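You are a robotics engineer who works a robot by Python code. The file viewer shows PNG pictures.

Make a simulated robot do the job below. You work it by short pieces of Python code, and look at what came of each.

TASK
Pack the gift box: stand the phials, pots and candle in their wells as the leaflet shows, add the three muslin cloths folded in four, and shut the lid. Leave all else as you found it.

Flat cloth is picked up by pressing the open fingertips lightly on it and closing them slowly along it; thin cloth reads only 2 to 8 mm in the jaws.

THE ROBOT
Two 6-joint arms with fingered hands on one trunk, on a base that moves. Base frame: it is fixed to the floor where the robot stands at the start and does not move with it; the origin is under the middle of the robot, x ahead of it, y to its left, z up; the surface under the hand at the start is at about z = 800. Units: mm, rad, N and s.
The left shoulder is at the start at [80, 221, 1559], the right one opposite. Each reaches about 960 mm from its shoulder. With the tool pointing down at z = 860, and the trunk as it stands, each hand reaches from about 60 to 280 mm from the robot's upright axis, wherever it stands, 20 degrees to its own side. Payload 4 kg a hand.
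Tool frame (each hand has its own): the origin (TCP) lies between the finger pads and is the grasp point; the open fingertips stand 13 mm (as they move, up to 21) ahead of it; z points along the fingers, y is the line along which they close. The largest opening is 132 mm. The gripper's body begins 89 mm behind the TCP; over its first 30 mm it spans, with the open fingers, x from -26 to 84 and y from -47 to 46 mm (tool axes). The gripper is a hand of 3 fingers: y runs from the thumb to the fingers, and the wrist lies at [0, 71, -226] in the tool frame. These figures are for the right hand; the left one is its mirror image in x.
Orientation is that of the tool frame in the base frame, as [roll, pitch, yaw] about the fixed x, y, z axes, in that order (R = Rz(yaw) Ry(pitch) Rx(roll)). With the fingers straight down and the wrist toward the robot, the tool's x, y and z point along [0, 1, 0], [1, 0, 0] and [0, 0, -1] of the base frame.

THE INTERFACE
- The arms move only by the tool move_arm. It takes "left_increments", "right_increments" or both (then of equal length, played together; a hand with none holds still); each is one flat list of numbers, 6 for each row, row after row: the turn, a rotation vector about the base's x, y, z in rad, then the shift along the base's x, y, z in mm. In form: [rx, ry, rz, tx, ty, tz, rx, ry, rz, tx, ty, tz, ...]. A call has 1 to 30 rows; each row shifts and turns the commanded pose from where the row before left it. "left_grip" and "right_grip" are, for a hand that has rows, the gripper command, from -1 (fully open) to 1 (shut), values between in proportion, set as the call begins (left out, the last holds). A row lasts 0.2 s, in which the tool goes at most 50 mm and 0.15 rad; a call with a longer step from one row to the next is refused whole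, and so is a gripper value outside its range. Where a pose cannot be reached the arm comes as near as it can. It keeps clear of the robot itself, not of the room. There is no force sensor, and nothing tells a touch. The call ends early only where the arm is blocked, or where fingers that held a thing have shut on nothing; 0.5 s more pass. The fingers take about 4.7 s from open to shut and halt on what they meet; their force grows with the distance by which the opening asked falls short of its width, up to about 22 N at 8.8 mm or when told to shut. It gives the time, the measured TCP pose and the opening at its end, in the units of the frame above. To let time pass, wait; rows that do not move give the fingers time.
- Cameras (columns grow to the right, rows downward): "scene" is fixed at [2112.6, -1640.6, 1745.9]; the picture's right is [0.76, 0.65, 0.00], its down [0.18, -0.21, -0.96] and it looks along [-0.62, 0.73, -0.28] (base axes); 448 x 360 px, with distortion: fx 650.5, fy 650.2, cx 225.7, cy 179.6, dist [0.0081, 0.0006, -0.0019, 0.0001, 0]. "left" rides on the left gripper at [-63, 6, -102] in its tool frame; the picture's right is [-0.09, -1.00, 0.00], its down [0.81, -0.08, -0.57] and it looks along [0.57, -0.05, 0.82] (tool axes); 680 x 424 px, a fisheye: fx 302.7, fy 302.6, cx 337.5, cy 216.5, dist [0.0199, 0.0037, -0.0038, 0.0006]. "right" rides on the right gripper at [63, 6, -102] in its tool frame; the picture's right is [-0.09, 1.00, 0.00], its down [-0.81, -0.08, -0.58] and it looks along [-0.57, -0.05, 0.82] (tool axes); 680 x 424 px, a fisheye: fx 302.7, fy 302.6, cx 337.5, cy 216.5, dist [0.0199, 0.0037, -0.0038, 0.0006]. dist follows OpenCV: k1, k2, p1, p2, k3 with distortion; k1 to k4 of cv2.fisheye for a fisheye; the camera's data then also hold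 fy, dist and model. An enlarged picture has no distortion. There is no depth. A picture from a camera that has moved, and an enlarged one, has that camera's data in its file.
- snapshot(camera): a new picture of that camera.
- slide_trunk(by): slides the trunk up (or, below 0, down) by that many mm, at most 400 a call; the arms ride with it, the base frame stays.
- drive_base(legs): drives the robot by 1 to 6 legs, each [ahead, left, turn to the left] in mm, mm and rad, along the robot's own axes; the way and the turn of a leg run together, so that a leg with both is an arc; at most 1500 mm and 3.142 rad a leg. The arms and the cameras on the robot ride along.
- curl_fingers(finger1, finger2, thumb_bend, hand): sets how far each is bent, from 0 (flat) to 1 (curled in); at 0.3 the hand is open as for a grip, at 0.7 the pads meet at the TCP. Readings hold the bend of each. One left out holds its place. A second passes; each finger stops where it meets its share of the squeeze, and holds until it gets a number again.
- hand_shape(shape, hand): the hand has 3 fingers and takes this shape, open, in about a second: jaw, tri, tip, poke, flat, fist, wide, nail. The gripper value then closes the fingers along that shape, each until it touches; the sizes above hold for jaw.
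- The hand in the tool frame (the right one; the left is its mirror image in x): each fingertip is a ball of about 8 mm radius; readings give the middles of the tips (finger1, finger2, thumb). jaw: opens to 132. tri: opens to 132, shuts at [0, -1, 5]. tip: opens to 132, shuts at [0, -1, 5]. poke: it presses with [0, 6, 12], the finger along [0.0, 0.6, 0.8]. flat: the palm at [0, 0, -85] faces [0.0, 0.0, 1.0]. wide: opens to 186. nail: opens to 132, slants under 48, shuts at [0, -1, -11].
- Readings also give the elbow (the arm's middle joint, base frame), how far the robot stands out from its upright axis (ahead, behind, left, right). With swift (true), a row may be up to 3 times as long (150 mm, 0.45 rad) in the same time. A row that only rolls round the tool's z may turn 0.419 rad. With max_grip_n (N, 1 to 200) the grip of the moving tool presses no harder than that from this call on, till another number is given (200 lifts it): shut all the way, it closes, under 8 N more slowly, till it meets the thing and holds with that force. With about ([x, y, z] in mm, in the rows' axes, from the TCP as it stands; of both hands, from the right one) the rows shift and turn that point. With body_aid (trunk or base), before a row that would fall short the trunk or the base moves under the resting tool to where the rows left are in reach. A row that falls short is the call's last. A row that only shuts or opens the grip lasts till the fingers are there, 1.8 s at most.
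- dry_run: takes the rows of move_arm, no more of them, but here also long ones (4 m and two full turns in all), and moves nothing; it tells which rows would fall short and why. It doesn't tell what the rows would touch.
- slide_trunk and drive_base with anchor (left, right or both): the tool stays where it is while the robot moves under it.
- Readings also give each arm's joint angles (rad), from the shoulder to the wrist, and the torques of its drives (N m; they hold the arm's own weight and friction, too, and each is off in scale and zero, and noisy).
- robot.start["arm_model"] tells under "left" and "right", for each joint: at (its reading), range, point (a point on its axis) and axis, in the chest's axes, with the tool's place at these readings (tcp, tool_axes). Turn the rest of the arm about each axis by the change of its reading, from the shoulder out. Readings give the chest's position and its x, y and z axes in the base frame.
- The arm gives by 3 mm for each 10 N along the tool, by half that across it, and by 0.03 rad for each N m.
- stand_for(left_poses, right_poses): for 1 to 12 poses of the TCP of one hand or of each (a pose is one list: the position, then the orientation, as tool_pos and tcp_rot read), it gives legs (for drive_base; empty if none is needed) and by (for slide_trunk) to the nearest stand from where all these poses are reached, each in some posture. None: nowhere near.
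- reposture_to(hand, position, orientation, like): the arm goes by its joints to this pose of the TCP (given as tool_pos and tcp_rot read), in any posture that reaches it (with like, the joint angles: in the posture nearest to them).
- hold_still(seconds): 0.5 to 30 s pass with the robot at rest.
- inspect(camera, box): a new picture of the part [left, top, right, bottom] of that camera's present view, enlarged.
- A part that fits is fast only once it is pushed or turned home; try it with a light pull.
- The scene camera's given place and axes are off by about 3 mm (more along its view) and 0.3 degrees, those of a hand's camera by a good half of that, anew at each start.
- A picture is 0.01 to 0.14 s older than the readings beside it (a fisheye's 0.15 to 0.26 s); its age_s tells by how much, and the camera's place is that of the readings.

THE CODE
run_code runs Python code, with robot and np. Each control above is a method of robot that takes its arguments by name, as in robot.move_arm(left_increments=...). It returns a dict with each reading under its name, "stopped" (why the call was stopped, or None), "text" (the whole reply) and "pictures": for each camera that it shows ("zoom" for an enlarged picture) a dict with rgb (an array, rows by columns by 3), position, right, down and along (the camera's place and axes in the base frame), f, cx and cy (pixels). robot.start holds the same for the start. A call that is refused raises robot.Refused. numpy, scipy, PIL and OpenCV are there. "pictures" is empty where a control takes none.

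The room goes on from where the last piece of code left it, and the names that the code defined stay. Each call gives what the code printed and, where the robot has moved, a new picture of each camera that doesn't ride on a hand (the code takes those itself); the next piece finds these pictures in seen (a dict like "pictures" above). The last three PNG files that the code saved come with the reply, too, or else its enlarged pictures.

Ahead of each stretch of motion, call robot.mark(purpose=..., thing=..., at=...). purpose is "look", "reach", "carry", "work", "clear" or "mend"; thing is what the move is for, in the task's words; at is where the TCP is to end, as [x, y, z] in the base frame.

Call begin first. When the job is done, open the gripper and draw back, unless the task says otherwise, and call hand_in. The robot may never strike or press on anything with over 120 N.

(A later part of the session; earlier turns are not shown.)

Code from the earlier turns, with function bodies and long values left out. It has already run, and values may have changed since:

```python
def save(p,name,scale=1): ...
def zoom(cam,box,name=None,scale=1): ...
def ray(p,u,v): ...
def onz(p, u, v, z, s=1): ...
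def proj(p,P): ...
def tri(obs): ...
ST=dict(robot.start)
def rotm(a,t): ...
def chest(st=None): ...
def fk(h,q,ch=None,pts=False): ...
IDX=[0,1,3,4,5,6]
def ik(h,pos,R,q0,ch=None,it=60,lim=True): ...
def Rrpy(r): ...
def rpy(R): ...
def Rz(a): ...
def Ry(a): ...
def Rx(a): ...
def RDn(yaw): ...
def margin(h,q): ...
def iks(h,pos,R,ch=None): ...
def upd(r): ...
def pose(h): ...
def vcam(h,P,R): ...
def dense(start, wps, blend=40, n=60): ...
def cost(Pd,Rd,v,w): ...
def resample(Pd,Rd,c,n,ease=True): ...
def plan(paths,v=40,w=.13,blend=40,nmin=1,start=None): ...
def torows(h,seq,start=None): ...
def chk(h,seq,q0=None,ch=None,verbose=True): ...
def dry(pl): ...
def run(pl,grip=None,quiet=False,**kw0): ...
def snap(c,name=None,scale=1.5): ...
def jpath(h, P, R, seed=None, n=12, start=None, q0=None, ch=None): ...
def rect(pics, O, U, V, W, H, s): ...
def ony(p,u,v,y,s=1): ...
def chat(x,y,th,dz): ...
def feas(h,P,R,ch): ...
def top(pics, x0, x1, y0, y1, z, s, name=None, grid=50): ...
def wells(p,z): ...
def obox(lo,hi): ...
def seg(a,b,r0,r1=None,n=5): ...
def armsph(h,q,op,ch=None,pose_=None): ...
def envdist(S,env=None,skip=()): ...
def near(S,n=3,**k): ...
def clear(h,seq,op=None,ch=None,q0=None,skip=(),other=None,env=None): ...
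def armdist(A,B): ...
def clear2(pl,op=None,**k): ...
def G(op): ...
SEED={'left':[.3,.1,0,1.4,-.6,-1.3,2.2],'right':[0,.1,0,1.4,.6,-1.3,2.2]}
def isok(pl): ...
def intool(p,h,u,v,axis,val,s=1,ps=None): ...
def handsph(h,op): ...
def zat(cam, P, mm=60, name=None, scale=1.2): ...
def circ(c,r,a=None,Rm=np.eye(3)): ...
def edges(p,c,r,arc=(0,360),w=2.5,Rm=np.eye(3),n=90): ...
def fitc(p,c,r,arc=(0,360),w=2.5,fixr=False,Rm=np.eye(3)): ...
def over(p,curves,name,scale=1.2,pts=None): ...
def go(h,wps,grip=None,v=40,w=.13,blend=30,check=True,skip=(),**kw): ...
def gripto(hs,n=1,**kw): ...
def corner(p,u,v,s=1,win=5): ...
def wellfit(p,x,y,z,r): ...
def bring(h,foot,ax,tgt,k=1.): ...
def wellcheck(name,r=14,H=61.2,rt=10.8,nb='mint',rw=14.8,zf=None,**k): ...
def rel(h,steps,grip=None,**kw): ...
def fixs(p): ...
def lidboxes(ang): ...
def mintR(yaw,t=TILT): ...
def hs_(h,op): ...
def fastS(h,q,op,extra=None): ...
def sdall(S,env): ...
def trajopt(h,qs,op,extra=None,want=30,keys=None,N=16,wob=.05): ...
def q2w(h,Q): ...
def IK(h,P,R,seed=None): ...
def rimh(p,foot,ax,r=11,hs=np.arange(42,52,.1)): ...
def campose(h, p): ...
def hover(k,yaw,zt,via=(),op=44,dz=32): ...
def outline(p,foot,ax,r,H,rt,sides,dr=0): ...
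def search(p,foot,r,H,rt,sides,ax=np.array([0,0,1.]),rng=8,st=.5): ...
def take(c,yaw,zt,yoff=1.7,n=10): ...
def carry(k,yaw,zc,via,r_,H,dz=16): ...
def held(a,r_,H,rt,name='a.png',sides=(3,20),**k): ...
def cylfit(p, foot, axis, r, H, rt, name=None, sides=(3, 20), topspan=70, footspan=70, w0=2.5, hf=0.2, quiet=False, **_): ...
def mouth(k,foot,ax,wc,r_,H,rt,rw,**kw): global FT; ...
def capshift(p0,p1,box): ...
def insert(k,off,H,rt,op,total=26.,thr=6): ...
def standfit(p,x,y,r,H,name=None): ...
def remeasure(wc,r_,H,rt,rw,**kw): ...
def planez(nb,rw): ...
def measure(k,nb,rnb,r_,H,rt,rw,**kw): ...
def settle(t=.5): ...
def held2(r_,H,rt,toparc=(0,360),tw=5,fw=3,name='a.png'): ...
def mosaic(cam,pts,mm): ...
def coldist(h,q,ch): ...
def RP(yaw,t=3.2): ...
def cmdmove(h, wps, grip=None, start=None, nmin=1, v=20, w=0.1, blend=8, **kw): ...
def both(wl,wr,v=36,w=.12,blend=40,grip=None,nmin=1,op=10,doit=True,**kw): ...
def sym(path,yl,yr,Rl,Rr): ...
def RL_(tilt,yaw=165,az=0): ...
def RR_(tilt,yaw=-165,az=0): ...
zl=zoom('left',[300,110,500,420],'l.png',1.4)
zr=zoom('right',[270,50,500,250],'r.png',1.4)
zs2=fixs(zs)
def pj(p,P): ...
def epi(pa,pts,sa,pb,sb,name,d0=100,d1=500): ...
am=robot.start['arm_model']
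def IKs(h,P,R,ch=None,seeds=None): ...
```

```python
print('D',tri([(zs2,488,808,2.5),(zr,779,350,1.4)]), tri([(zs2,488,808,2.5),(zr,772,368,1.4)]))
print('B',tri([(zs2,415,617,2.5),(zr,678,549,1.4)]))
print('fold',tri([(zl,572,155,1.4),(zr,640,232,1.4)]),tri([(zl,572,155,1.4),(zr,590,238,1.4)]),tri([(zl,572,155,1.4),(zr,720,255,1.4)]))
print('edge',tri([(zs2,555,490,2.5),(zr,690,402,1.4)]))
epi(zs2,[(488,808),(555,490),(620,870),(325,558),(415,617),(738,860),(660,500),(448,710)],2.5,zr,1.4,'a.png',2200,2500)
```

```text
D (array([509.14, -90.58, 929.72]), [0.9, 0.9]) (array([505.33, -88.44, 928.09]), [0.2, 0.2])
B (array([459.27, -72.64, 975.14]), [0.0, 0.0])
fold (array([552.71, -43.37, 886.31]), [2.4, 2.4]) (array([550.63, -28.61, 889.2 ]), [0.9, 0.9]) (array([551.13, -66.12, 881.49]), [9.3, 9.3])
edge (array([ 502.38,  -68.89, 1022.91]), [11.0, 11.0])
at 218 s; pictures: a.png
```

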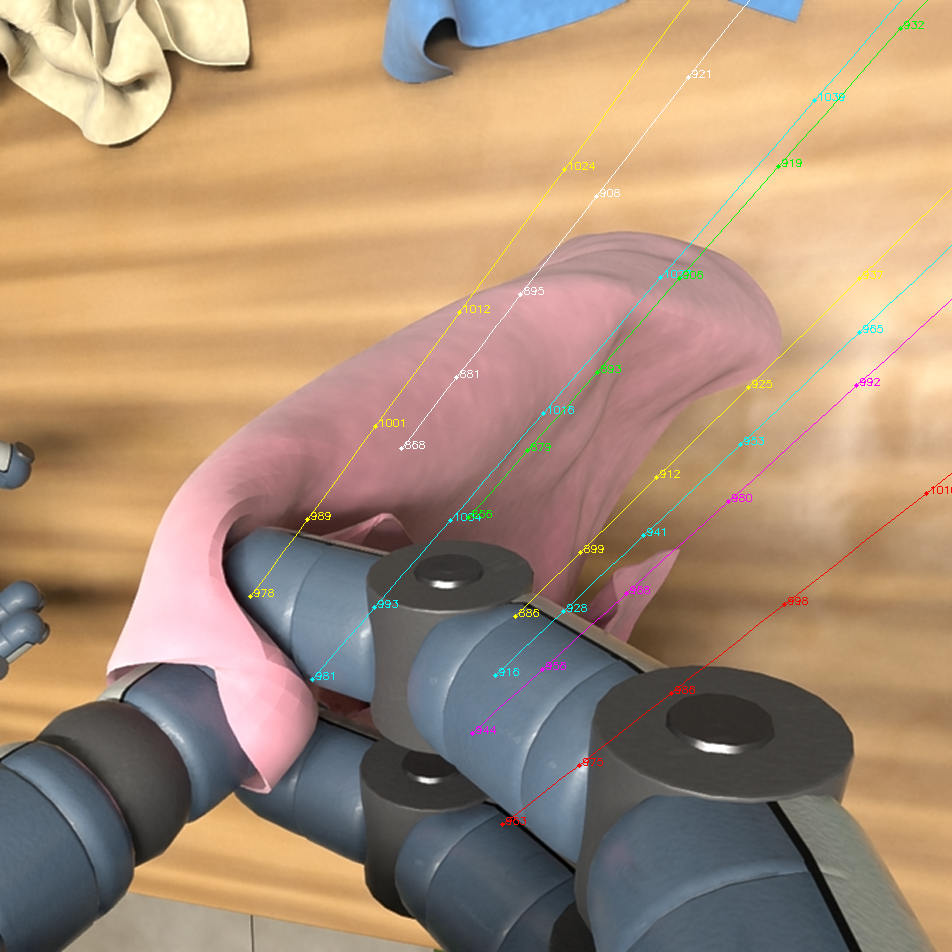

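```python
qL=np.array(ST['left_joint angles']); qR=np.array(ST['right_joint angles'])
R0=pose('right')[1]; C0=pose('right')[0]
Drel=np.array([507+19,-90+6,929+9.])-C0
def Rfw(head,tilt,roll=0):  # tool z heading 'head', tilt from vertical, fingers on the left (roll 0)
    return Rz(head)@Ry(-tilt)@RDn(90+roll)
res=[]
for phi in (-20,-35,-50,-65):
  for x in (480,540,600):
    for y in (-200,-120,-40,40):
        C=np.array([x,y,1170.]); Rr=Rz(phi)@R0
        q,ep,er=ik('right',C,Rr,qR)
        if ep>1.5 or er>.02 or margin('right',q)<0.08: continue
        D=C+Rz(phi)@Drel
        for dh in (35,50):
            for tilt in (60,75):
                o=IKs('left',D,Rfw(dh+phi,tilt),seeds=[[0,0.1,0,1.8,0,-0.8,1.5],[0,0.1,0,1.8,-1.2,-0.8,2.5],list(qL)])
                for ql in o:
                    res.append((min(margin('left',ql),margin('right',q)),phi,x,y,dh,tilt,np.round(ql,2),np.round(q,2)))
res.sort(key=lambda a:-a[0])
for r_ in res[:40]: print(np.round(r_[0],2),*r_[1:])
print(len(res))
```

```text
0.63 -20 600 40 35 60 [-0.46  0.13  0.    1.46  0.1  -0.42  1.82] [-0.36  0.41  0.    1.94  0.62 -1.31  2.35]
0.63 -20 600 40 35 75 [-0.5   0.1   0.    1.33 -0.62 -0.08  2.37] [-0.36  0.41  0.    1.94  0.62 -1.31  2.35]
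0.55 -20 600 -40 35 60 [-0.62  0.24  0.    1.31 -0.27 -0.39  2.22] [-0.19  0.36  0.    2.01  0.76 -1.41  2.27]
0.48 -35 600 -40 35 60 [-0.55  0.17  0.    1.41  0.48 -0.46  1.4 ] [-0.28  0.32  0.    2.08  0.45 -1.29  2.49]
0.48 -35 600 -40 35 75 [-0.57  0.14  0.    1.29  1.17 -0.15  0.55] [-0.28  0.32  0.    2.08  0.45 -1.29  2.49]
0.48 -35 600 -40 50 60 [-0.66  0.23  0.    1.34 -0.35 -0.41  2.31] [-0.28  0.32  0.    2.08  0.45 -1.29  2.49]
0.44 -20 540 40 35 60 [-0.54 -0.02  0.    1.63 -0.06 -0.44  1.99] [-0.42  0.29  0.    2.13  0.56 -1.35  2.42]
0.44 -35 600 -200 35 60 [-0.8   0.49  0.    0.94 -0.11 -0.26  2.05] [ 0.11  0.29  0.    2.13  0.78 -1.46  2.28]
0.43 -35 600 -120 35 60 [-0.69  0.3   0.    1.23  0.22 -0.36  1.69] [-0.09  0.29  0.    2.13  0.62 -1.37  2.38]
0.43 -35 600 -120 35 75 [-0.72  0.29  0.    1.09 -0.16 -0.    1.9 ] [-0.09  0.29  0.    2.13  0.62 -1.37  2.38]
0.43 -35 600 -120 35 75 [-0.72  0.29  0.    1.08 -0.7  -0.    2.44] [-0.09  0.29  0.    2.13  0.62 -1.37  2.38]
0.43 -35 600 -120 35 75 [-0.71  0.29  0.    1.09  0.22 -0.    1.52] [-0.09  0.29  0.    2.13  0.62 -1.37  2.38]
0.41 -35 600 40 35 60 [-0.38  0.07  0.    1.54  0.71 -0.57  1.14] [-0.46  0.38  0.    1.98  0.29 -1.21  2.59]
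0.41 -35 600 40 35 75 [-0.4   0.03  0.    1.42  1.3  -0.32  0.39] [-0.46  0.38  0.    1.98  0.29 -1.21  2.59]
0.41 -35 600 40 50 60 [-0.5   0.1   0.    1.5   0.01 -0.42  1.92] [-0.46  0.38  0.    1.98  0.29 -1.21  2.59]
0.4 -20 600 -120 35 60 [-0.74  0.4   0.    1.08 -0.62 -0.38  2.6 ] [-0.    0.35  0.    2.04  0.9  -1.51  2.19]
0.39 -50 600 -120 35 60 [-0.61  0.24  0.    1.31  0.8  -0.56  1.04] [-0.2   0.26  0.    2.17  0.28 -1.28  2.62]
0.39 -50 600 -120 35 75 [-0.63  0.21  0.    1.19  1.44 -0.35  0.24] [-0.2   0.26  0.    2.17  0.28 -1.28  2.62]
0.39 -50 600 -120 50 60 [-0.72  0.27  0.    1.27  0.12 -0.37  1.79] [-0.2   0.26  0.    2.17  0.28 -1.28  2.62]
0.37 -50 600 -200 35 60 [-0.73  0.4   0.    1.08  0.72 -0.42  1.13] [ 0.01  0.24  0.    2.2   0.47 -1.34  2.49]
0.37 -50 600 -200 35 75 [-0.76  0.38  0.    0.94  1.74 -0.22 -0.05] [ 0.01  0.24  0.    2.2   0.47 -1.34  2.49]
0.37 -50 600 -200 50 60 [-0.83  0.46  0.    0.99 -0.22 -0.28  2.16] [ 0.01  0.24  0.    2.2   0.47 -1.34  2.49]
0.36 -20 540 -40 35 60 [-0.7   0.11  0.    1.49 -0.41 -0.46  2.37] [-0.22  0.24  0.    2.21  0.72 -1.45  2.33]
0.35 -20 600 40 50 60 [-0.57  0.21  0.    1.36 -0.65 -0.5   2.65] [-0.36  0.41  0.    1.94  0.62 -1.31  2.35]
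0.35 -35 600 40 50 75 [-0.54  0.08  0.    1.36 -0.9  -0.11  2.65] [-0.46  0.38  0.    1.98  0.29 -1.21  2.59]
0.34 -35 540 40 35 60 [-0.44 -0.08  0.    1.7   0.61 -0.55  1.26] [-0.53  0.27  0.    2.16  0.22 -1.27  2.66]
0.34 -35 540 40 35 75 [-0.47 -0.11  0.    1.57  1.2  -0.26  0.5 ] [-0.53  0.27  0.    2.16  0.22 -1.27  2.66]
0.34 -35 540 40 50 60 [-0.58 -0.04  0.    1.65 -0.16 -0.45  2.11] [-0.53  0.27  0.    2.16  0.22 -1.27  2.66]
0.33 -35 600 -120 50 60 [-0.78  0.39  0.    1.1  -0.68 -0.41  2.67] [-0.09  0.29  0.    2.13  0.62 -1.37  2.38]
0.33 -20 540 -120 35 60 [-0.83  0.27  0.    1.28 -0.68 -0.48  2.67] [-0.    0.22  0.    2.24  0.9  -1.55  2.24]
0.3 -35 540 -40 35 60 [-0.62  0.03  0.    1.58  0.31 -0.46  1.6 ] [-0.33  0.2   0.    2.27  0.4  -1.34  2.55]
0.3 -35 540 -40 35 75 [-0.66  0.    0.    1.45  0.56 -0.1   1.17] [-0.33  0.2   0.    2.27  0.4  -1.34  2.55]
0.3 -35 540 -40 50 60 [-0.74  0.1   0.    1.5  -0.49 -0.48  2.46] [-0.33  0.2   0.    2.27  0.4  -1.34  2.55]
0.28 -20 540 40 35 75 [-0.58 -0.04  0.    1.49 -0.96 -0.15  2.72] [-0.42  0.29  0.    2.13  0.56 -1.35  2.42]
0.28 -20 540 40 50 60 [-0.65  0.07  0.    1.53 -0.72 -0.58  2.72] [-0.42  0.29  0.    2.13  0.56 -1.35  2.42]
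0.27 -65 600 -200 35 60 [-0.66  0.36  0.    1.14  1.03 -0.7   0.75] [-0.11  0.23  0.    2.22  0.11 -1.28  2.73]
0.27 -65 600 -200 35 75 [-0.66  0.33  0.    1.02  1.54 -0.56  0.08] [-0.11  0.23  0.    2.22  0.11 -1.28  2.73]
0.27 -65 600 -200 50 60 [-0.76  0.36  0.    1.15  0.64 -0.42  1.22] [-0.11  0.23  0.    2.22  0.11 -1.28  2.73]
0.27 -65 600 -200 50 75 [-0.79  0.34  0.    1.01  1.65 -0.19  0.05] [-0.11  0.23  0.    2.22  0.11 -1.28  2.73]
0.27 -20 480 40 35 60 [-0.63 -0.15  0.    1.77 -0.26 -0.46  2.21] [-0.49  0.18  0.    2.3   0.49 -1.38  2.49]
100
at 218 s; pictures: none, as the robot has not moved
```

```python
for bx,dz in [(-17,0),(-17,120),(-90,60),(-90,120),(-140,100)]:
    ch=chat(bx,-28,0,dz)
    row=[]
    for P,t in [((320,100,1075),60),((350,100,1050),60),((500,100,930),50),((560,100,930),50),((400,100,830),45),((330,100,815),45)]:
        o=IKs('left',P,Ry(-t)@RDn(10),ch=ch,seeds=[[0.1,0.1,0,1.8,0,-1.3,0.3]])
        row.append('%.2f/%.0f'%(margin('left',o[0]),coldist('left',o[0],ch)) if o else ' -- ')
    print(bx,dz,ch[0] if isinstance(ch,tuple) else '',row)
```

```text
Traceback (most recent call last):
  File "code115", line 2, in <module>
    ch=chat(bx,-28,0,dz)
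  File "code14", line 11, in chat
    R=Rz(th);return np.array([x,y,1559.2+dz])+R@np.array([8,0,0.]),R@C0[1]
                                                                   ~^~~~~~
ValueError: matmul: Input operand 1 does not have enough dimensions (has 0, gufunc core with signature (n?,k),(k,m?)->(n?,m?) requires 1)
at 218 s; pictures: none, as the robot has not moved
```

```python
import types,builtins
used={}
def names(co):
    s_=set(co.co_names)
    for c_ in co.co_consts:
        if isinstance(c_,types.CodeType): s_|=names(c_)
    return s_
for n_,f_ in list(globals().items()):
    if isinstance(f_,types.FunctionType) and f_.__globals__ is globals():
        for g_ in names(f_.__code__):
            if g_ in globals() and not isinstance(globals()[g_],(types.FunctionType,types.ModuleType,type)): used.setdefault(g_,[]).append(n_)
for k_,v_ in used.items(): print(k_,v_)
print(robot.start['chest position'],robot.start['chest axes'])
```

```text
robot ['zoom', 'dry', 'run', 'snap', 'isok', 'gripto', 'rel', 'hover', 'carry', 'insert', 'settle', 'mosaic', 'cmdmove']
ST ['chest', 'upd', 'pose', 'chk', 'jpath', 'clear', 'clear2']
T ['chest', 'fk', 'ik', 'torows', 'run', 'armsph', 'intool', 'circ', 'fastS', 'campose', 'take', 'carry', 'mouth']
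AM ['fk', 'ik', 'margin', 'trajopt']
IDX ['ik', 'margin', 'chk', 'run', 'trajopt']
r_ ['ik', 'resample', 'torows', 'seg', 'fitc', 'cylfit', 'fastS', 'trajopt', 'take', 'carry', 'standfit', 'held2']
RD ['RDn']
L0 ['vcam']
CAM ['vcam', 'campose']
C0 ['chat']
HINGE ['lidboxes', 'f']
LIDT ['lidboxes', 'f']
LIDL ['lidboxes', 'f']
ENV ['envdist', 'trajopt', 'carry']
S0 ['zat']
x ['fitc', 'cylfit', 'trajopt', 'standfit']
FT ['wellcheck', 'carry', 'held', 'mouth', 'insert', 'remeasure', 'measure', 'held2']
SC ['fixs']
_HC ['hs_']
SEED ['IK']
NAME ['hover', 'carry', 'insert']
ITEMS ['hover']
OFF ['carry']
WELL ['carry', 'planez', 'measure']
ZI ['planez']
[5.4, 0.7, 1559.2] [[1.0, 0.0, -0.0035], [0.0, 1.0, -0.0005], [0.0035, 0.0005, 1.0]]
at 218 s; pictures: none, as the robot has not moved
```

```python
C0=(np.array(robot.start['chest position']),np.array(robot.start['chest axes']).T)
print(chat(-17,-28,0,-110), chest())
for bx,dz in [(-17,-110),(-17,10),(-90,-50),(-90,10),(-140,-10)]:
    ch=chat(bx-5,-27,0,dz)
    row=[]
    for P,t in [((320,100,1075),60),((350,100,1050),60),((500,100,930),50),((560,100,930),50),((400,100,830),45),((330,100,815),45),((450,100,815),45)]:
        o=IKs('left',P,Ry(-t)@RDn(10),ch=ch,seeds=[[0.1,0.1,0,1.8,0,-1.3,0.3]])
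        row.append('%.2f/%.0f'%(margin('left',o[0]),coldist('left',o[0],ch)) if o else ' -- ')
    print(bx,dz,row)
```

```text
(array([  -9. ,  -28. , 1449.2]), array([[ 1.,  0.,  0.],
       [ 0.,  1.,  0.],
       [-0., -0.,  1.]])) (array([ -14.5,  -26.4, 1448.9]), array([[ 1.,  0.,  0.],
       [-0.,  1.,  0.],
       [-0., -0.,  1.]]))
-17 -110 [' -- ', ' -- ', '0.37/73', '0.37/112', '0.59/51', '0.60/87', '0.60/56']
-17 10 ['0.21/109', '0.31/104', '0.72/74', '0.72/112', '0.88/54', '0.75/68', '0.96/78']
-90 -50 ['0.14/77', '0.25/60', '0.55/112', '0.58/112', '0.72/73', '0.80/51', '0.77/112']
-90 10 ['0.30/81', '0.42/62', '0.73/112', '0.77/112', '0.91/88', '0.91/57', '0.97/112']
-140 -10 ['0.33/52', '0.45/49', '0.69/112', '0.77/112', '0.85/112', '0.89/74', '0.94/112']
at 218 s; pictures: none, as the robot has not moved
```

```python
chU=(chest()[0]+[0,0,120],chest()[1])
Rc=pose('right')[1]; Pc=pose('right')[0]
for phi,Cp,dh,tilt in [(-45,(560,-40,1230),45,65),(-45,(540,-40,1230),45,65),(-50,(540,-60,1230),45,65),(-50,(540,-60,1250),45,75),(-55,(540,-80,1230),45,70),(-60,(540,-100,1230),45,70)]:
    Cp=np.array(Cp,float); Rr=Rz(phi)@Rc
    q,ep,er=ik('right',Cp,Rr,qR,ch=chU)
    D=Cp+Rz(phi)@Drel; Rl=Rfw(dh+phi,tilt)
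    print(phi,Cp,'R',round(ep,1),round(margin('right',q),2),np.round(q,2),'D',D)
    for back in (0,90):
        o=IKs('left',D-Rl[:,2]*back,Rl,ch=chU,seeds=[[0,0.1,0,1.8,0,-0.8,1.5]])
        for ql in o: print('    L',back,round(margin('left',ql),2),np.round(ql,2),round(coldist('left',ql,chU)))
import inspect; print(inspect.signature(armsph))
```

```text
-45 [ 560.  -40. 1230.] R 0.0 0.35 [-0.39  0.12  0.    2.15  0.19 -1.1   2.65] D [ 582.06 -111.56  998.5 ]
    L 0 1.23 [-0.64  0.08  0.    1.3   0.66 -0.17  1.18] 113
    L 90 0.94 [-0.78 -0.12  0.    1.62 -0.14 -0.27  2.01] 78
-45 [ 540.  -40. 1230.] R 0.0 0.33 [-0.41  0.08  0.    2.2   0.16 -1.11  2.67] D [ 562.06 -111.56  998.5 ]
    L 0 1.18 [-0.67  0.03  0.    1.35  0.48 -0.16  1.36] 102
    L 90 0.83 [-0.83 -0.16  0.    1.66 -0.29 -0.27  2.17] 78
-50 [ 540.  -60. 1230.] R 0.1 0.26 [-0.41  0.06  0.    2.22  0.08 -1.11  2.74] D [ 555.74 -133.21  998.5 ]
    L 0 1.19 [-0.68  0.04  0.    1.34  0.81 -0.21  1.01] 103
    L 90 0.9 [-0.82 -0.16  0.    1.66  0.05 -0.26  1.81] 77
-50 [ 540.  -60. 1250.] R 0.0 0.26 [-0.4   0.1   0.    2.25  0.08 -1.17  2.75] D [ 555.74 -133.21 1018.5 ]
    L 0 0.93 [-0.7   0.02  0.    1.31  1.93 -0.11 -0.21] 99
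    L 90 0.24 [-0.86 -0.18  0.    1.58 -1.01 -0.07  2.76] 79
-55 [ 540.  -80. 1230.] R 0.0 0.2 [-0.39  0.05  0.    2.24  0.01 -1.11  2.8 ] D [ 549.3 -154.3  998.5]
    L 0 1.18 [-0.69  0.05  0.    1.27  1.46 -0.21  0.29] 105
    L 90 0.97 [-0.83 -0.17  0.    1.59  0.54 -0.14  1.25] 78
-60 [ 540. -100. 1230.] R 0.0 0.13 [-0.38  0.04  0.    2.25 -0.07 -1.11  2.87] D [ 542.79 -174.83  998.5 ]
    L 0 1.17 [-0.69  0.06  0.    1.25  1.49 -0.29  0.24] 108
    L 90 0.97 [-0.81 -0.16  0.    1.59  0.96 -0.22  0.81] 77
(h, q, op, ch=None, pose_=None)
at 218 s; pictures: none, as the robot has not moved
```

```python
robot.mark(purpose='reach',thing='second corner of the pink cloth',at=[562,-112,998])
upd(robot.slide_trunk(by=120))
print(pose('left')[0],pose('right')[0],ST['chest position'])
phi=-45; Cp=np.array([545,-40,1230.]); Rr=Rz(phi)@Rc
Dp=Cp+Rz(phi)@Drel; Rl=Rfw(0,55)
pre=Dp-Rl[:,2]*100
wl=[((400,90,1055),Rfw(-35,52,20)),((410,-70,1065),Rfw(-10,55,5)),(pre,Rl)]
wr=[((510,-45,1260),Rz(-25)@Rc),((540,-40,1235),Rz(-42)@Rc),(Cp,Rr)]
print(pre)
both(wl,wr,v=30,doit=False,op=45)
```

```text
[ 451.1  190.3 1049. ] [ 460.7  -49.  1289.4] [-14.2, -26.4, 1569.1]
[ 485.15 -111.56 1055.86]
left rows 25 min margin 0.44 max joint step 0.33 bad [] q_end [-0.77 -0.13  1.78  0.04 -0.54  1.95]
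   clearance [('shelf', (209.6, 'row2', 's46')), ('leaflet', (213.1, 'row2', 's46')), ('box f', (215.1, 'row24', 's20')), ('box l', (215.1, 'row24', 's20'))]
right rows 25 min margin 0.25 max joint step 0.10 bad [] q_end [-0.41  0.09  2.19  0.17 -1.11  2.67]
   clearance [('shelf', (145.1, 'row24', 's20')), ('leaflet', (145.4, 'row24', 's20')), ('post1', (273.1, 'row24', 's20')), ('lid front', (317.6, 'row24', 's0'))]
   between arms 50
   hand distance 198..336
at 221 s; pictures: scene
```

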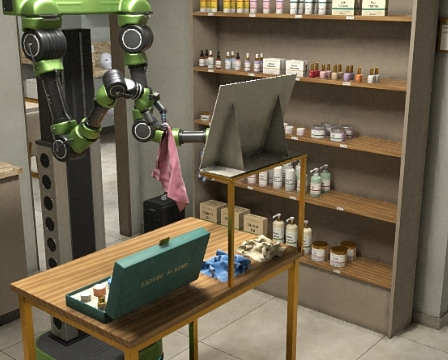

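```python
for wl in ([((400,90,1055),Rfw(-35,45,20)),((410,-70,1070),Rfw(-10,50,5)),(pre,Rl)],
           [((390,80,1055),Rfw(-45,48,25)),((410,-70,1065),Rfw(-15,52,10)),(pre,Rl)],
           [((380,60,1055),Rfw(-45,42,10)),(pre+[-50,20,10],Rfw(-12,50,0)),(pre,Rl)]):
    both(wl,wr,v=30,doit=False,op=45)
print(np.round(RL_(50,155)-Rfw(-90,50,155),2))
```

```text
left rows 24 min margin 0.42 max joint step 0.26 bad [] q_end [-0.77 -0.13  1.78  0.04 -0.54  1.95]
   clearance [('shelf', (207.3, 'row2', 's46')), ('leaflet', (210.5, 'row3', 's46')), ('box f', (215.1, 'row23', 's20')), ('box l', (215.1, 'row23', 's20'))]
right rows 24 min margin 0.25 max joint step 0.09 bad [] q_end [-0.41  0.09  2.19  0.17 -1.11  2.67]
   clearance [('shelf', (145.1, 'row23', 's20')), ('leaflet', (145.4, 'row23', 's20')), ('post1', (273.1, 'row23', 's20')), ('lid front', (317.6, 'row23', 's0'))]
   between arms 50
   hand distance 198..336
left rows 24 min margin 0.31 max joint step 0.30 bad [] q_end [-0.77 -0.13  1.78  0.04 -0.54  1.95]
   clearance [('shelf', (209.2, 'row2', 's46')), ('leaflet', (212.8, 'row2', 's46')), ('box f', (215.1, 'row23', 's20')), ('box l', (215.1, 'row23', 's20'))]
right rows 24 min margin 0.25 max joint step 0.10 bad [] q_end [-0.41  0.09  2.19  0.17 -1.11  2.67]
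   clearance [('shelf', (145.1, 'row23', 's20')), ('leaflet', (145.4, 'row23', 's20')), ('post1', (273.1, 'row23', 's20')), ('lid front', (317.6, 'row23', 's0'))]
   between arms 50
   hand distance 198..336
left rows 26 min margin 0.24 max joint step 0.22 bad [] q_end [-0.77 -0.13  1.78  0.04 -0.54  1.95]
   clearance [('shelf', (205.1, 'row3', 's46')), ('leaflet', (208.3, 'row3', 's46')), ('box f', (215.1, 'row25', 's20')), ('box l', (215.1, 'row25', 's20'))]
right rows 26 min margin 0.25 max joint step 0.09 bad [] q_end [-0.41  0.09  2.19  0.17 -1.11  2.67]
   clearance [('shelf', (145.1, 'row25', 's20')), ('leaflet', (145.4, 'row25', 's20')), ('post1', (273.1, 'row25', 's20')), ('lid front', (317.6, 'row25', 's0'))]
   between arms 50
   hand distance 198..336
[[-0.  0. -0.]
 [ 0.  0.  0.]
 [ 0. -0.  0.]]
at 221 s; pictures: scene
```

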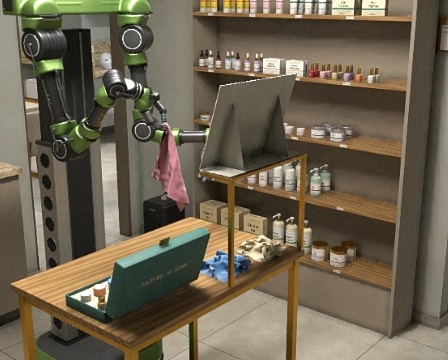

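```python
from scipy.spatial.transform import Rotation as Rot_, Slerp as Slerp_
def slerp(Ra,Rb,t): return Slerp_([0,1],Rot_.from_matrix([Ra,Rb]))(t).as_matrix()
RLn=pose('left')[1]
wl=[((405,90,1060),slerp(RLn,Rl,0.35)),((415,-70,1068),slerp(RLn,Rl,0.8)),(pre,Rl)]
both(wl,wr,v=30,doit=False,op=45)
```

```text
left rows 18 min margin 0.43 max joint step 0.15 bad [] q_end [-0.77 -0.13  1.78  0.04 -0.54  1.95]
   clearance [('shelf', (211.5, 'row0', 's25')), ('box f', (215.1, 'row17', 's20')), ('box l', (215.1, 'row17', 's20')), ('leaflet', (215.6, 'row0', 's25'))]
right rows 18 min margin 0.25 max joint step 0.08 bad [] q_end [-0.41  0.09  2.19  0.17 -1.11  2.67]
   clearance [('shelf', (145.1, 'row17', 's20')), ('leaflet', (145.4, 'row17', 's20')), ('post1', (273.1, 'row17', 's20')), ('lid front', (317.6, 'row17', 's0'))]
   between arms 50
   hand distance 198..331
at 221 s; pictures: scene
```

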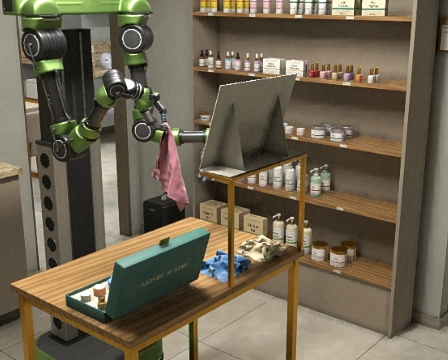

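```python
both(wl,wr,v=30,op=45,grip={'left':G(40)})
settle(1.0)
zs=zoom('scene',[140,120,230,230],'s.png',2); l=snap('left','l.png'); r=snap('right','r.png')
```

```text
left rows 18 min margin 0.43 max joint step 0.15 bad [] q_end [-0.77 -0.13  1.78  0.04 -0.54  1.95]
   clearance [('shelf', (211.5, 'row0', 's25')), ('box f', (215.1, 'row17', 's20')), ('box l', (215.1, 'row17', 's20')), ('leaflet', (215.6, 'row0', 's25'))]
right rows 18 min margin 0.25 max joint step 0.08 bad [] q_end [-0.41  0.09  2.19  0.17 -1.11  2.67]
   clearance [('shelf', (145.1, 'row17', 's20')), ('leaflet', (145.4, 'row17', 's20')), ('post1', (273.1, 'row17', 's20')), ('lid front', (317.6, 'row17', 's0'))]
   between arms 50
   hand distance 198..331
left t 225.7 at [ 484.  -111.9 1055.9] err [-1.15 -0.34  0.04] rot err 0.003 open 38.8 q [-0.79 -0.13  1.8   0.01 -0.55  1.98]
right t 225.7 at [ 543.8  -40.2 1230.5] err [-1.2 -0.2  0.5] rot err 0.006 open 0.0 q [-0.42  0.07  2.21  0.16 -1.11  2.68]
at 228 s; pictures: scene, s.png, l.png, r.png
```

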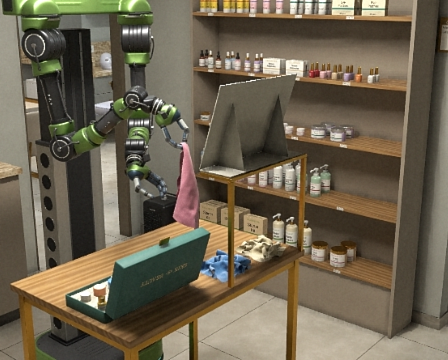

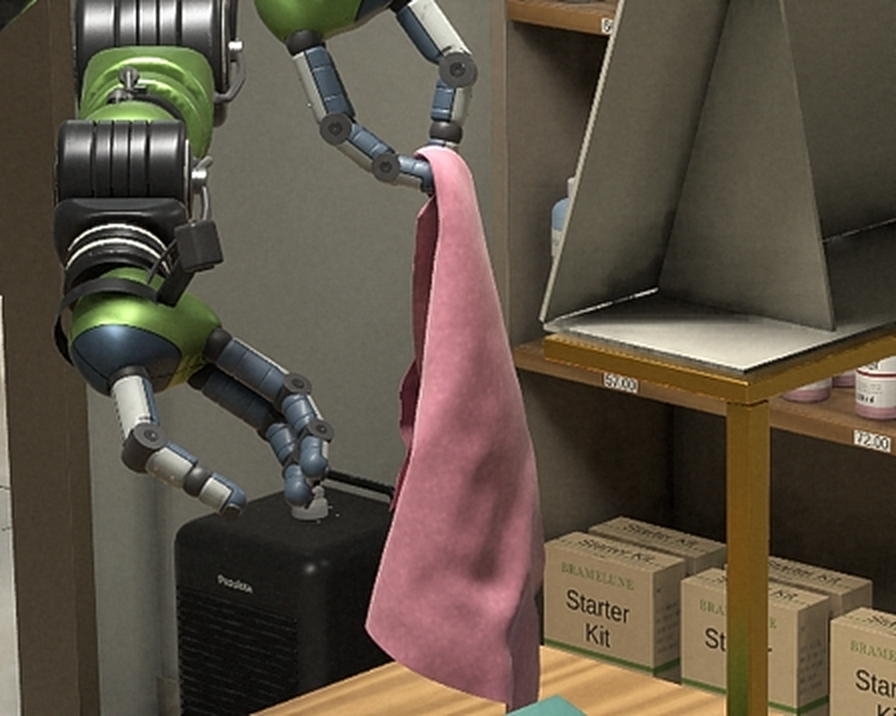

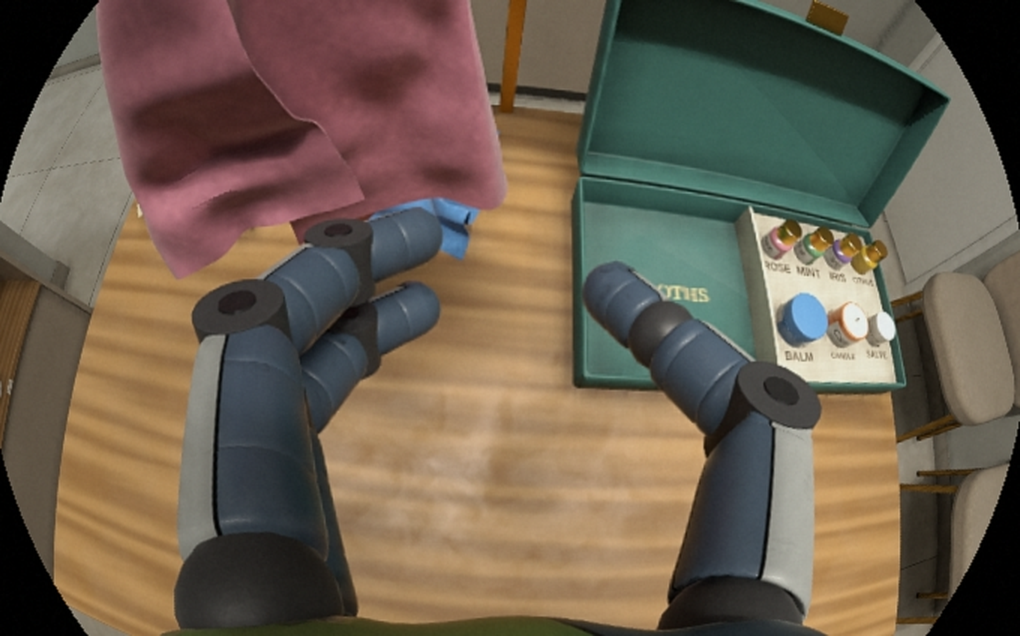

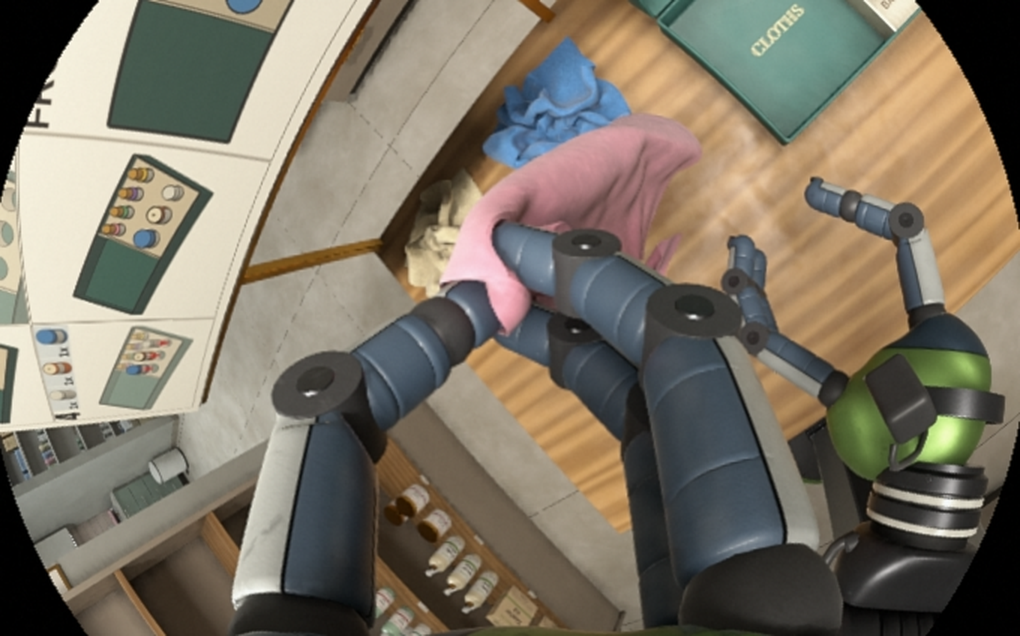

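```python
zl=zoom('left',[150,0,400,200],'l.png',1.5)
zr=zoom('right',[340,50,500,210],'r.png',1.3)
zs=zoom('scene',[160,170,210,235],'s.png',2); zs2=fixs(zs)
```

```text
at 228 s; pictures: l.png, r.png, s.png
```

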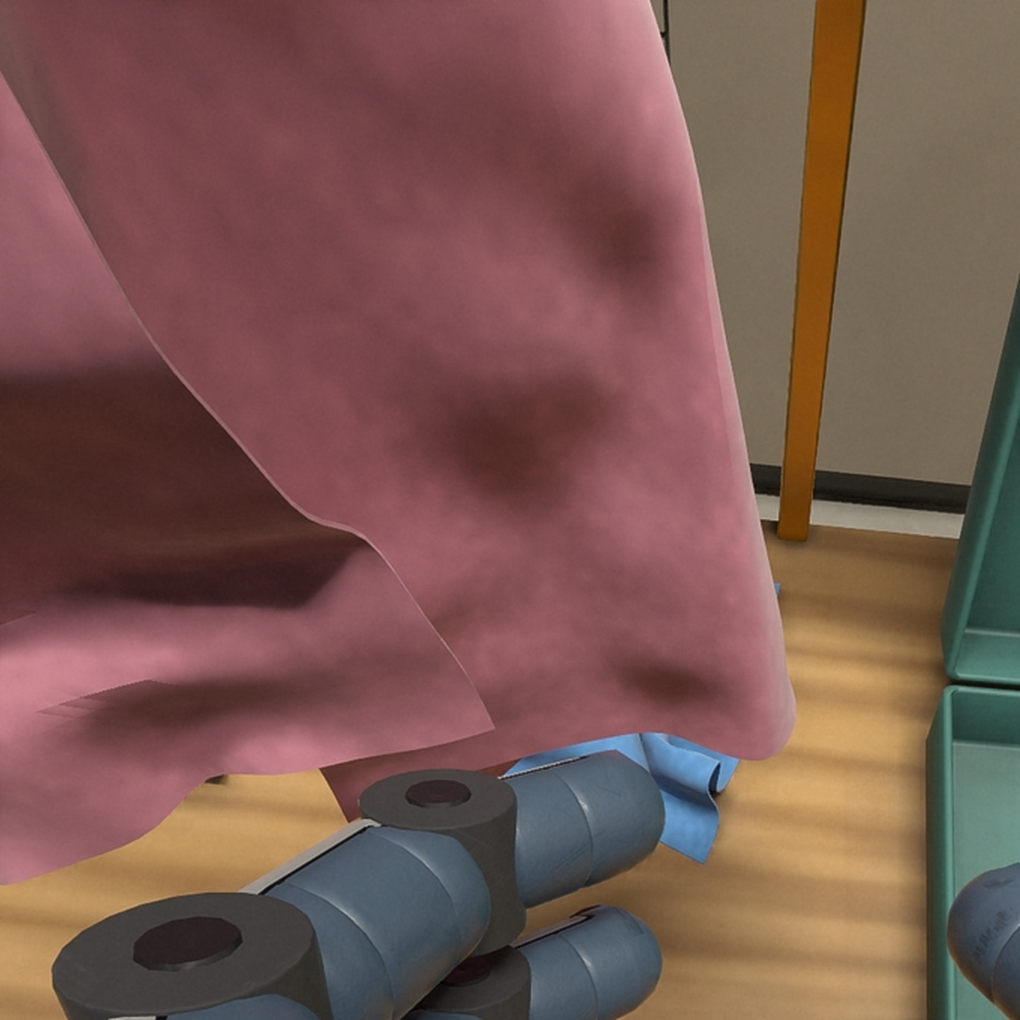

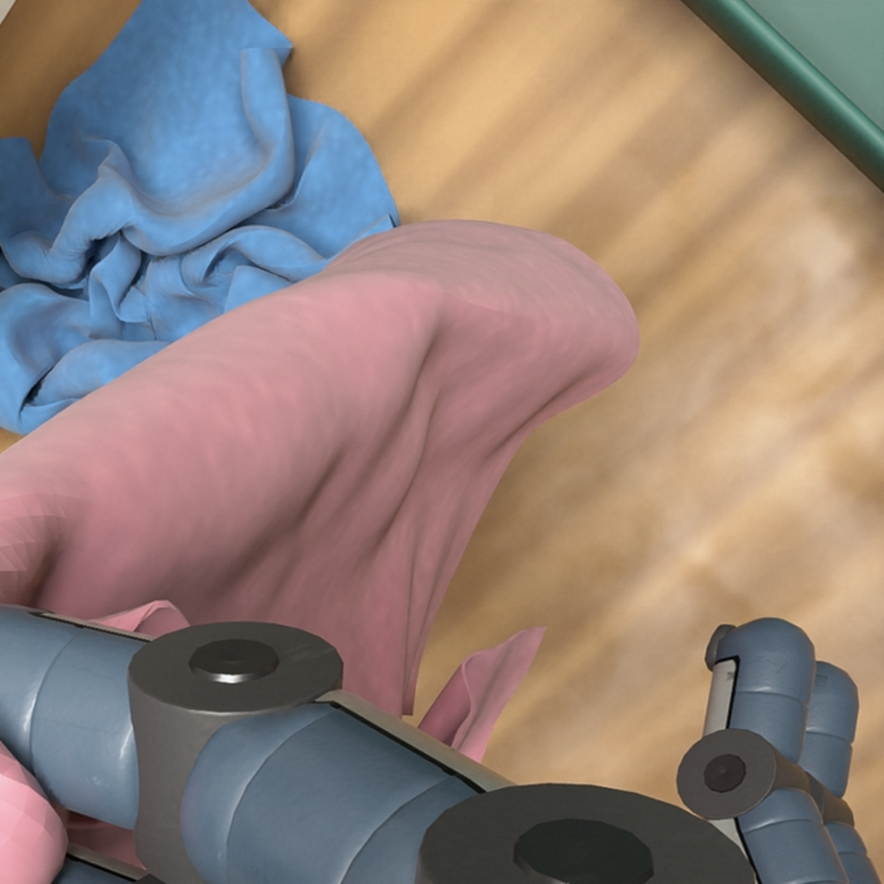

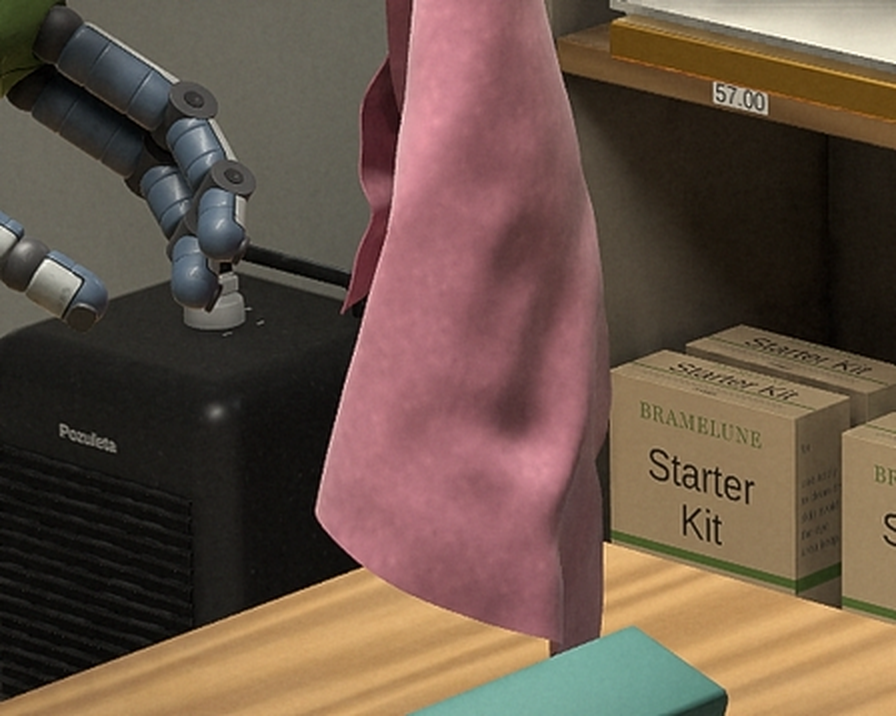

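```python
B_=tri([(zl,494,727,1.5),(zr,545,628,1.3),(zs2,342,313,2)]); print('B',B_, tri([(zl,494,727,1.5),(zr,545,628,1.3)]))
print('kink',tri([(zl,365,538,1.5),(zr,470,655,1.3)]),tri([(zl,365,538,1.5),(zs2,373,208,2)]))
print('kink2',tri([(zl,305,515,1.5),(zr,462,665,1.3)]))
print('lobe',tri([(zl,793,725,1.5),(zs2,316,515,2)]))
epi(zl,[(494,727),(365,538),(305,515),(320,768),(215,775),(145,335),(793,725),(700,200)],1.5,zr,1.3,'a.png',70,260)
```

```text
B (array([ 525.5 ,  -59.41, 1036.65]), [1.8, 1.7, 0.1]) (array([ 525.47,  -59.45, 1036.6 ]), [1.8, 1.8])
kink (array([ 530.67,  -50.28, 1069.44]), [0.7, 0.7]) (array([ 530.87,  -50.47, 1070.63]), [1.2, 1.2])
kink2 (array([ 529.35,  -46.96, 1074.12]), [1.4, 1.4])
lobe (array([ 565.62, -112.6 ,  990.24]), [0.3, 0.3])
at 228 s; pictures: a.png
```

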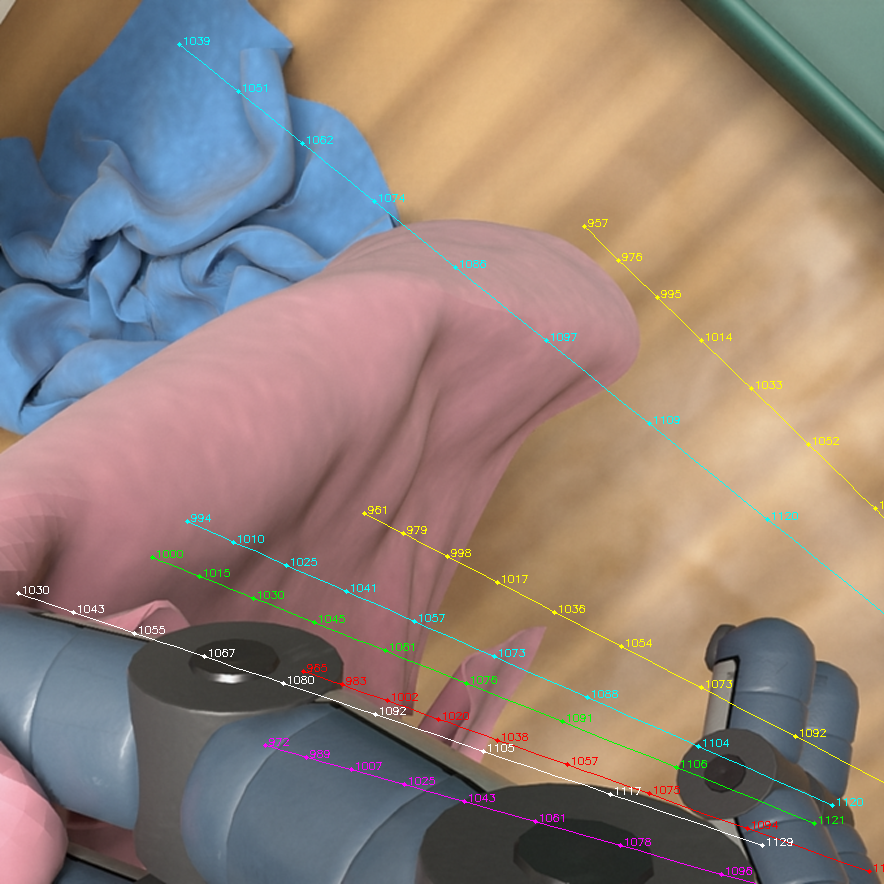

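```python
qL=np.array(ST['left_joint angles']); qR=np.array(ST['right_joint angles'])
Pc,Rc=pose('right'); print(ST['right_elbow'],ST['left_elbow'])
Brel=np.array([518,-41,1050.])-Pc
def armgap(ql,qr,opl=30,opr=0,ch=None):
    a=armsph('left',ql,opl,ch); b=armsph('right',qr,opr,ch)
    return a,b
a_,b_=armgap(qL,qR); print(type(a_),[np.shape(z) for z in a_] if isinstance(a_,tuple) else np.shape(a_))
```

```text
[123.0, -221.0, 1198.0] [54.0, 202.0, 1193.0]
<class 'numpy.ndarray'> (73, 4)
at 228 s; pictures: none, as the robot has not moved
```

```python
def armgap(ql,qr,opl=30,opr=0,ch=None):
    a=armsph('left',ql,opl,ch); b=armsph('right',qr,opr,ch)
    d=np.linalg.norm(a[:,None,:3]-b[None,:,:3],axis=2)-a[:,None,3]-b[None,:,3]
    return d.min()
print(armgap(qL,qR))
res=[]
for phi in (-12,0,15,30):
  for dx,dy in [(0,0),(40,0),(0,60),(40,60),(0,120),(40,120),(0,180),(40,180),(0,240)]:
        Cq=Pc+[dx,dy,0]; Rr=Rz(phi)@Rc
        q,ep,er=ik('right',Cq,Rr,qR)
        if ep>1.5 or er>.02 or margin('right',q)<0.05: continue
        Bq=Cq+Rz(phi)@Brel
        for dh in (55,70):
            for tilt in (50,65):
                for roll in (0,):
                    o=IKs('left',Bq,Rfw(dh+phi,tilt,roll),seeds=[list(qL)])
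                    for ql in o:
                        res.append((margin('left',ql),margin('right',q),armgap(ql,q),phi,dx,dy,dh,tilt,np.round(ql,2)))
res.sort(key=lambda a:-min(a[0]*300,a[1]*300,a[2]))
for r_ in res[:40]: print(np.round(r_[:3],2),*r_[3:])
print(len(res))
```

```text
50.17861030788216
[ 0.01  0.1  29.31] -12 40 0 55 50 [-0.74  0.15  0.    1.5  -0.77 -0.87  2.99]
[ 0.    0.14 29.29] 0 40 120 55 50 [-0.56  0.05  0.    1.62 -0.78 -0.91  3.  ]
2
at 228 s; pictures: none, as the robot has not moved
```

```python
res=[]
for phi in (-12,0,15):
  for dx,dy in [(0,0),(40,0),(40,60),(0,120),(40,120),(40,180)]:
        Cq=Pc+[dx,dy,0]; Rr=Rz(phi)@Rc
        q,ep,er=ik('right',Cq,Rr,qR)
        if ep>1.5 or er>.02 or margin('right',q)<0.05: continue
        Bq=Cq+Rz(phi)@Brel
        for dh in (50,65):
            for tilt in (55,75,90):
                for roll in (0,-25):
                    o=IKs('left',Bq,Rfw(dh+phi,tilt,roll),seeds=[list(qL),[-0.7,0.1,0,1.5,2.0,0.8,0],[-0.7,0.1,0,1.5,1.2,0.8,0.5]])
                    for ql in o:
                        res.append((margin('left',ql),margin('right',q),armgap(ql,q),phi,dx,dy,dh,tilt,roll,np.round(ql,2)))
res.sort(key=lambda a:-min(a[0]*400,a[1]*400,a[2]))
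for r_ in res[:45]: print(np.round(r_[:3],2),*r_[3:])
print(len(res))
```

```text
[  0.93   0.39 114.02] 15 40 180 50 90 0 [-0.61  0.19  0.    1.02  1.37  1.08  0.42]
[  0.77   0.43 102.51] 15 0 120 50 90 0 [-0.78  0.21  0.    0.98  1.44  1.24  0.4 ]
[  0.93   0.25 105.3 ] 0 40 60 50 90 0 [-0.79  0.22  0.    0.96  1.32  1.01  0.45]
[ 0.96  0.39 99.82] 15 40 180 50 90 -25 [-0.6   0.16  0.    1.14  1.74  1.05 -0.19]
[ 0.79  0.48 95.22] 15 40 120 50 90 0 [-0.72  0.32  0.    0.83  1.39  1.19  0.46]
[ 0.83  0.33 92.56] 0 0 0 50 90 0 [-0.95  0.3   0.    0.86  1.38  1.17  0.45]
[ 1.04  0.25 89.14] 0 40 60 50 90 -25 [-0.79  0.2   0.    1.09  1.72  0.97 -0.19]
[ 0.8   0.43 89.12] 15 0 120 50 90 -25 [-0.77  0.19  0.    1.11  1.77  1.21 -0.15]
[ 0.87  0.48 84.42] 15 40 120 50 90 -25 [-0.71  0.28  0.    0.98  1.74  1.14 -0.12]
[ 0.66  0.37 83.4 ] 0 40 0 50 90 0 [-0.88  0.4   0.    0.7   1.32  1.12  0.53]
[ 1.02  0.39 79.36] 15 40 180 50 75 0 [-0.59  0.11  0.    1.29  1.71  0.99  0.24]
[ 0.89  0.33 78.15] 0 0 0 50 90 -25 [-0.95  0.27  0.    1.    1.74  1.12 -0.14]
[ 0.25  0.39 77.88] 15 40 180 50 75 -25 [-0.57  0.11  0.    1.38 -1.05 -1.02  2.76]
[ 0.77  0.39 77.81] 15 40 180 50 75 -25 [-0.57  0.11  0.    1.39  2.09  1.02 -0.39]
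[ 0.91  0.48 77.7 ] 15 40 120 50 75 0 [-0.7   0.22  0.    1.15  1.7   1.1   0.29]
[ 0.85  0.43 75.54] 15 0 120 50 75 0 [-0.76  0.13  0.    1.27  1.72  1.16  0.27]
[ 0.84  0.37 72.43] 0 40 0 50 90 -25 [-0.88  0.35  0.    0.87  1.7   1.05 -0.1 ]
[ 0.77  0.39 71.84] 15 40 180 65 75 0 [-0.59  0.3   0.    1.04  1.71  1.24  0.34]
[ 0.74  0.39 70.8 ] 15 40 180 65 90 -25 [-0.6   0.38  0.    0.84  1.76  1.27 -0.05]
[ 1.09  0.25 69.72] 0 40 60 50 75 0 [-0.77  0.15  0.    1.25  1.69  0.91  0.23]
[ 0.62  0.39 67.79] 15 40 180 65 90 0 [-0.61  0.43  0.    0.65  1.45  1.34  0.5 ]
[ 0.8   0.43 67.23] 15 0 120 50 75 -25 [-0.74  0.12  0.    1.37  2.06  1.17 -0.29]
[ 0.81  0.48 66.73] 15 40 120 50 75 -25 [-0.68  0.21  0.    1.25  2.06  1.1  -0.3 ]
[ 0.78  0.39 66.45] 15 40 180 65 75 -25 [-0.57  0.28  0.    1.16  2.03  1.23 -0.19]
[ 1.    0.37 65.89] 0 40 0 50 75 0 [-0.86  0.28  0.    1.07  1.67  1.    0.31]
[ 0.62  0.43 65.86] 15 0 120 65 75 0 [-0.74  0.32  0.    1.02  1.74  1.39  0.38]
[ 0.6   0.43 65.11] 15 0 120 65 90 -25 [-0.75  0.4   0.    0.8   1.81  1.4  -0.  ]
[ 0.28  0.25 63.86] 0 40 60 50 75 -25 [-0.75  0.14  0.    1.34 -1.04 -0.95  2.72]
[ 0.76  0.25 63.81] 0 40 60 50 75 -25 [-0.75  0.14  0.    1.34  2.11  0.95 -0.42]
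[ 0.68  0.57 63.54] 15 40 60 50 90 -25 [-0.8   0.45  0.    0.72  1.73  1.21 -0.01]
[ 0.44  0.57 63.34] 15 40 60 50 90 0 [-0.81  0.53  0.    0.47  1.39  1.3   0.59]
[ 0.83  0.57 63.24] 15 40 60 50 75 0 [-0.79  0.36  0.    0.96  1.69  1.18  0.37]
[ 0.54  0.43 62.27] 15 0 120 65 90 0 [-0.76  0.47  0.    0.59  1.52  1.47  0.52]
[ 0.16  0.48 66.8 ] 15 40 120 50 75 -25 [-0.68  0.21  0.    1.25 -1.08 -1.1   2.85]
[ 0.93  0.33 61.38] 0 0 0 50 75 0 [-0.93  0.2   0.    1.18  1.7   1.07  0.28]
[ 0.65  0.43 61.23] 15 0 120 65 75 -25 [-0.72  0.29  0.    1.14  2.03  1.36 -0.12]
[ 0.15  0.43 67.27] 15 0 120 50 75 -25 [-0.74  0.12  0.    1.37 -1.08 -1.17  2.85]
[ 0.83  0.25 58.03] 0 40 60 65 75 0 [-0.79  0.34  0.    0.99  1.69  1.17  0.36]
[ 0.73  0.25 57.39] 0 40 60 65 90 -25 [-0.8   0.42  0.    0.76  1.73  1.21 -0.03]
[ 0.51  0.25 57.32] 0 40 60 65 90 0 [-0.8   0.49  0.    0.54  1.4   1.29  0.56]
[ 1.15  0.14 75.46] 0 40 120 50 75 0 [-0.66  0.03  0.    1.39  1.71  0.81  0.18]
[ 0.38  0.14 69.35] 0 40 120 50 75 -25 [-0.64  0.04  0.    1.47 -0.98 -0.87  2.62]
[ 0.7   0.14 69.29] 0 40 120 50 75 -25 [-0.64  0.04  0.    1.47  2.16  0.87 -0.52]
[  1.1    0.14 115.29] 0 40 120 50 90 0 [-0.68  0.1   0.    1.13  1.29  0.9   0.44]
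[ 1.13  0.14 96.25] 0 40 120 50 90 -25 [-0.68  0.08  0.    1.25  1.73  0.87 -0.26]
193
at 228 s; pictures: none, as the robot has not moved
```

```python
Gp=np.array([519.5,-42,1051.])
for head,tilt,roll in [(60,85,0),(68,85,0),(75,85,0),(68,80,-10)]:
    Rg=Rfw(head,tilt,roll)
    out=[]
    for back in (0,60):
        Pq=Gp-back*np.array([0.15,0.99,0])
        o=IKs('left',Pq,Rg,seeds=[[-0.9,0.3,0,0.9,1.4,1.2,0.4]])
        out.append((np.round(o[0],2),round(margin('left',o[0]),2),round(armgap(o[0],qR))) if o else None)
    print(head,tilt,roll,out)
Rg=Rfw(65,84,0); pre=Gp-62*np.array([0.2,0.98,0])
qp=IKs('left',pre,Rg,seeds=[[-0.9,0.3,0,0.9,1.4,1.2,0.4]])[0]
for t in np.linspace(0,1,9):
    q=qL+(qp-qL)*t; f=fk('left',q); print(round(t,2),np.round(f[0]),np.round(f[1][:,2],2),round(armgap(q,qR)),round(coldist('left',q,chest())))
```

```text
60 85 0 [(array([-0.94,  0.42,  0.  ,  0.73,  1.52,  1.29,  0.47]), 0.69, 64), None]
68 85 0 [(array([-0.93,  0.65,  0.  ,  0.32,  1.54,  1.41,  0.65]), 0.28, 31), None]
75 85 0 [None, None]
68 80 -10 [(array([-0.92,  0.49,  0.  ,  0.73,  1.75,  1.33,  0.29]), 0.68, 45), None]
Traceback (most recent call last):
  File "code128", line 11, in <module>
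    qp=IKs('left',pre,Rg,seeds=[[-0.9,0.3,0,0.9,1.4,1.2,0.4]])[0]
       ~~~~~~~~~~~~~~~~~~~~~~~~~~~~~~~~~~~~~~~~~~~~~~~~~~~~~~~^^^
IndexError: list index out of range
at 228 s; pictures: none, as the robot has not moved
```

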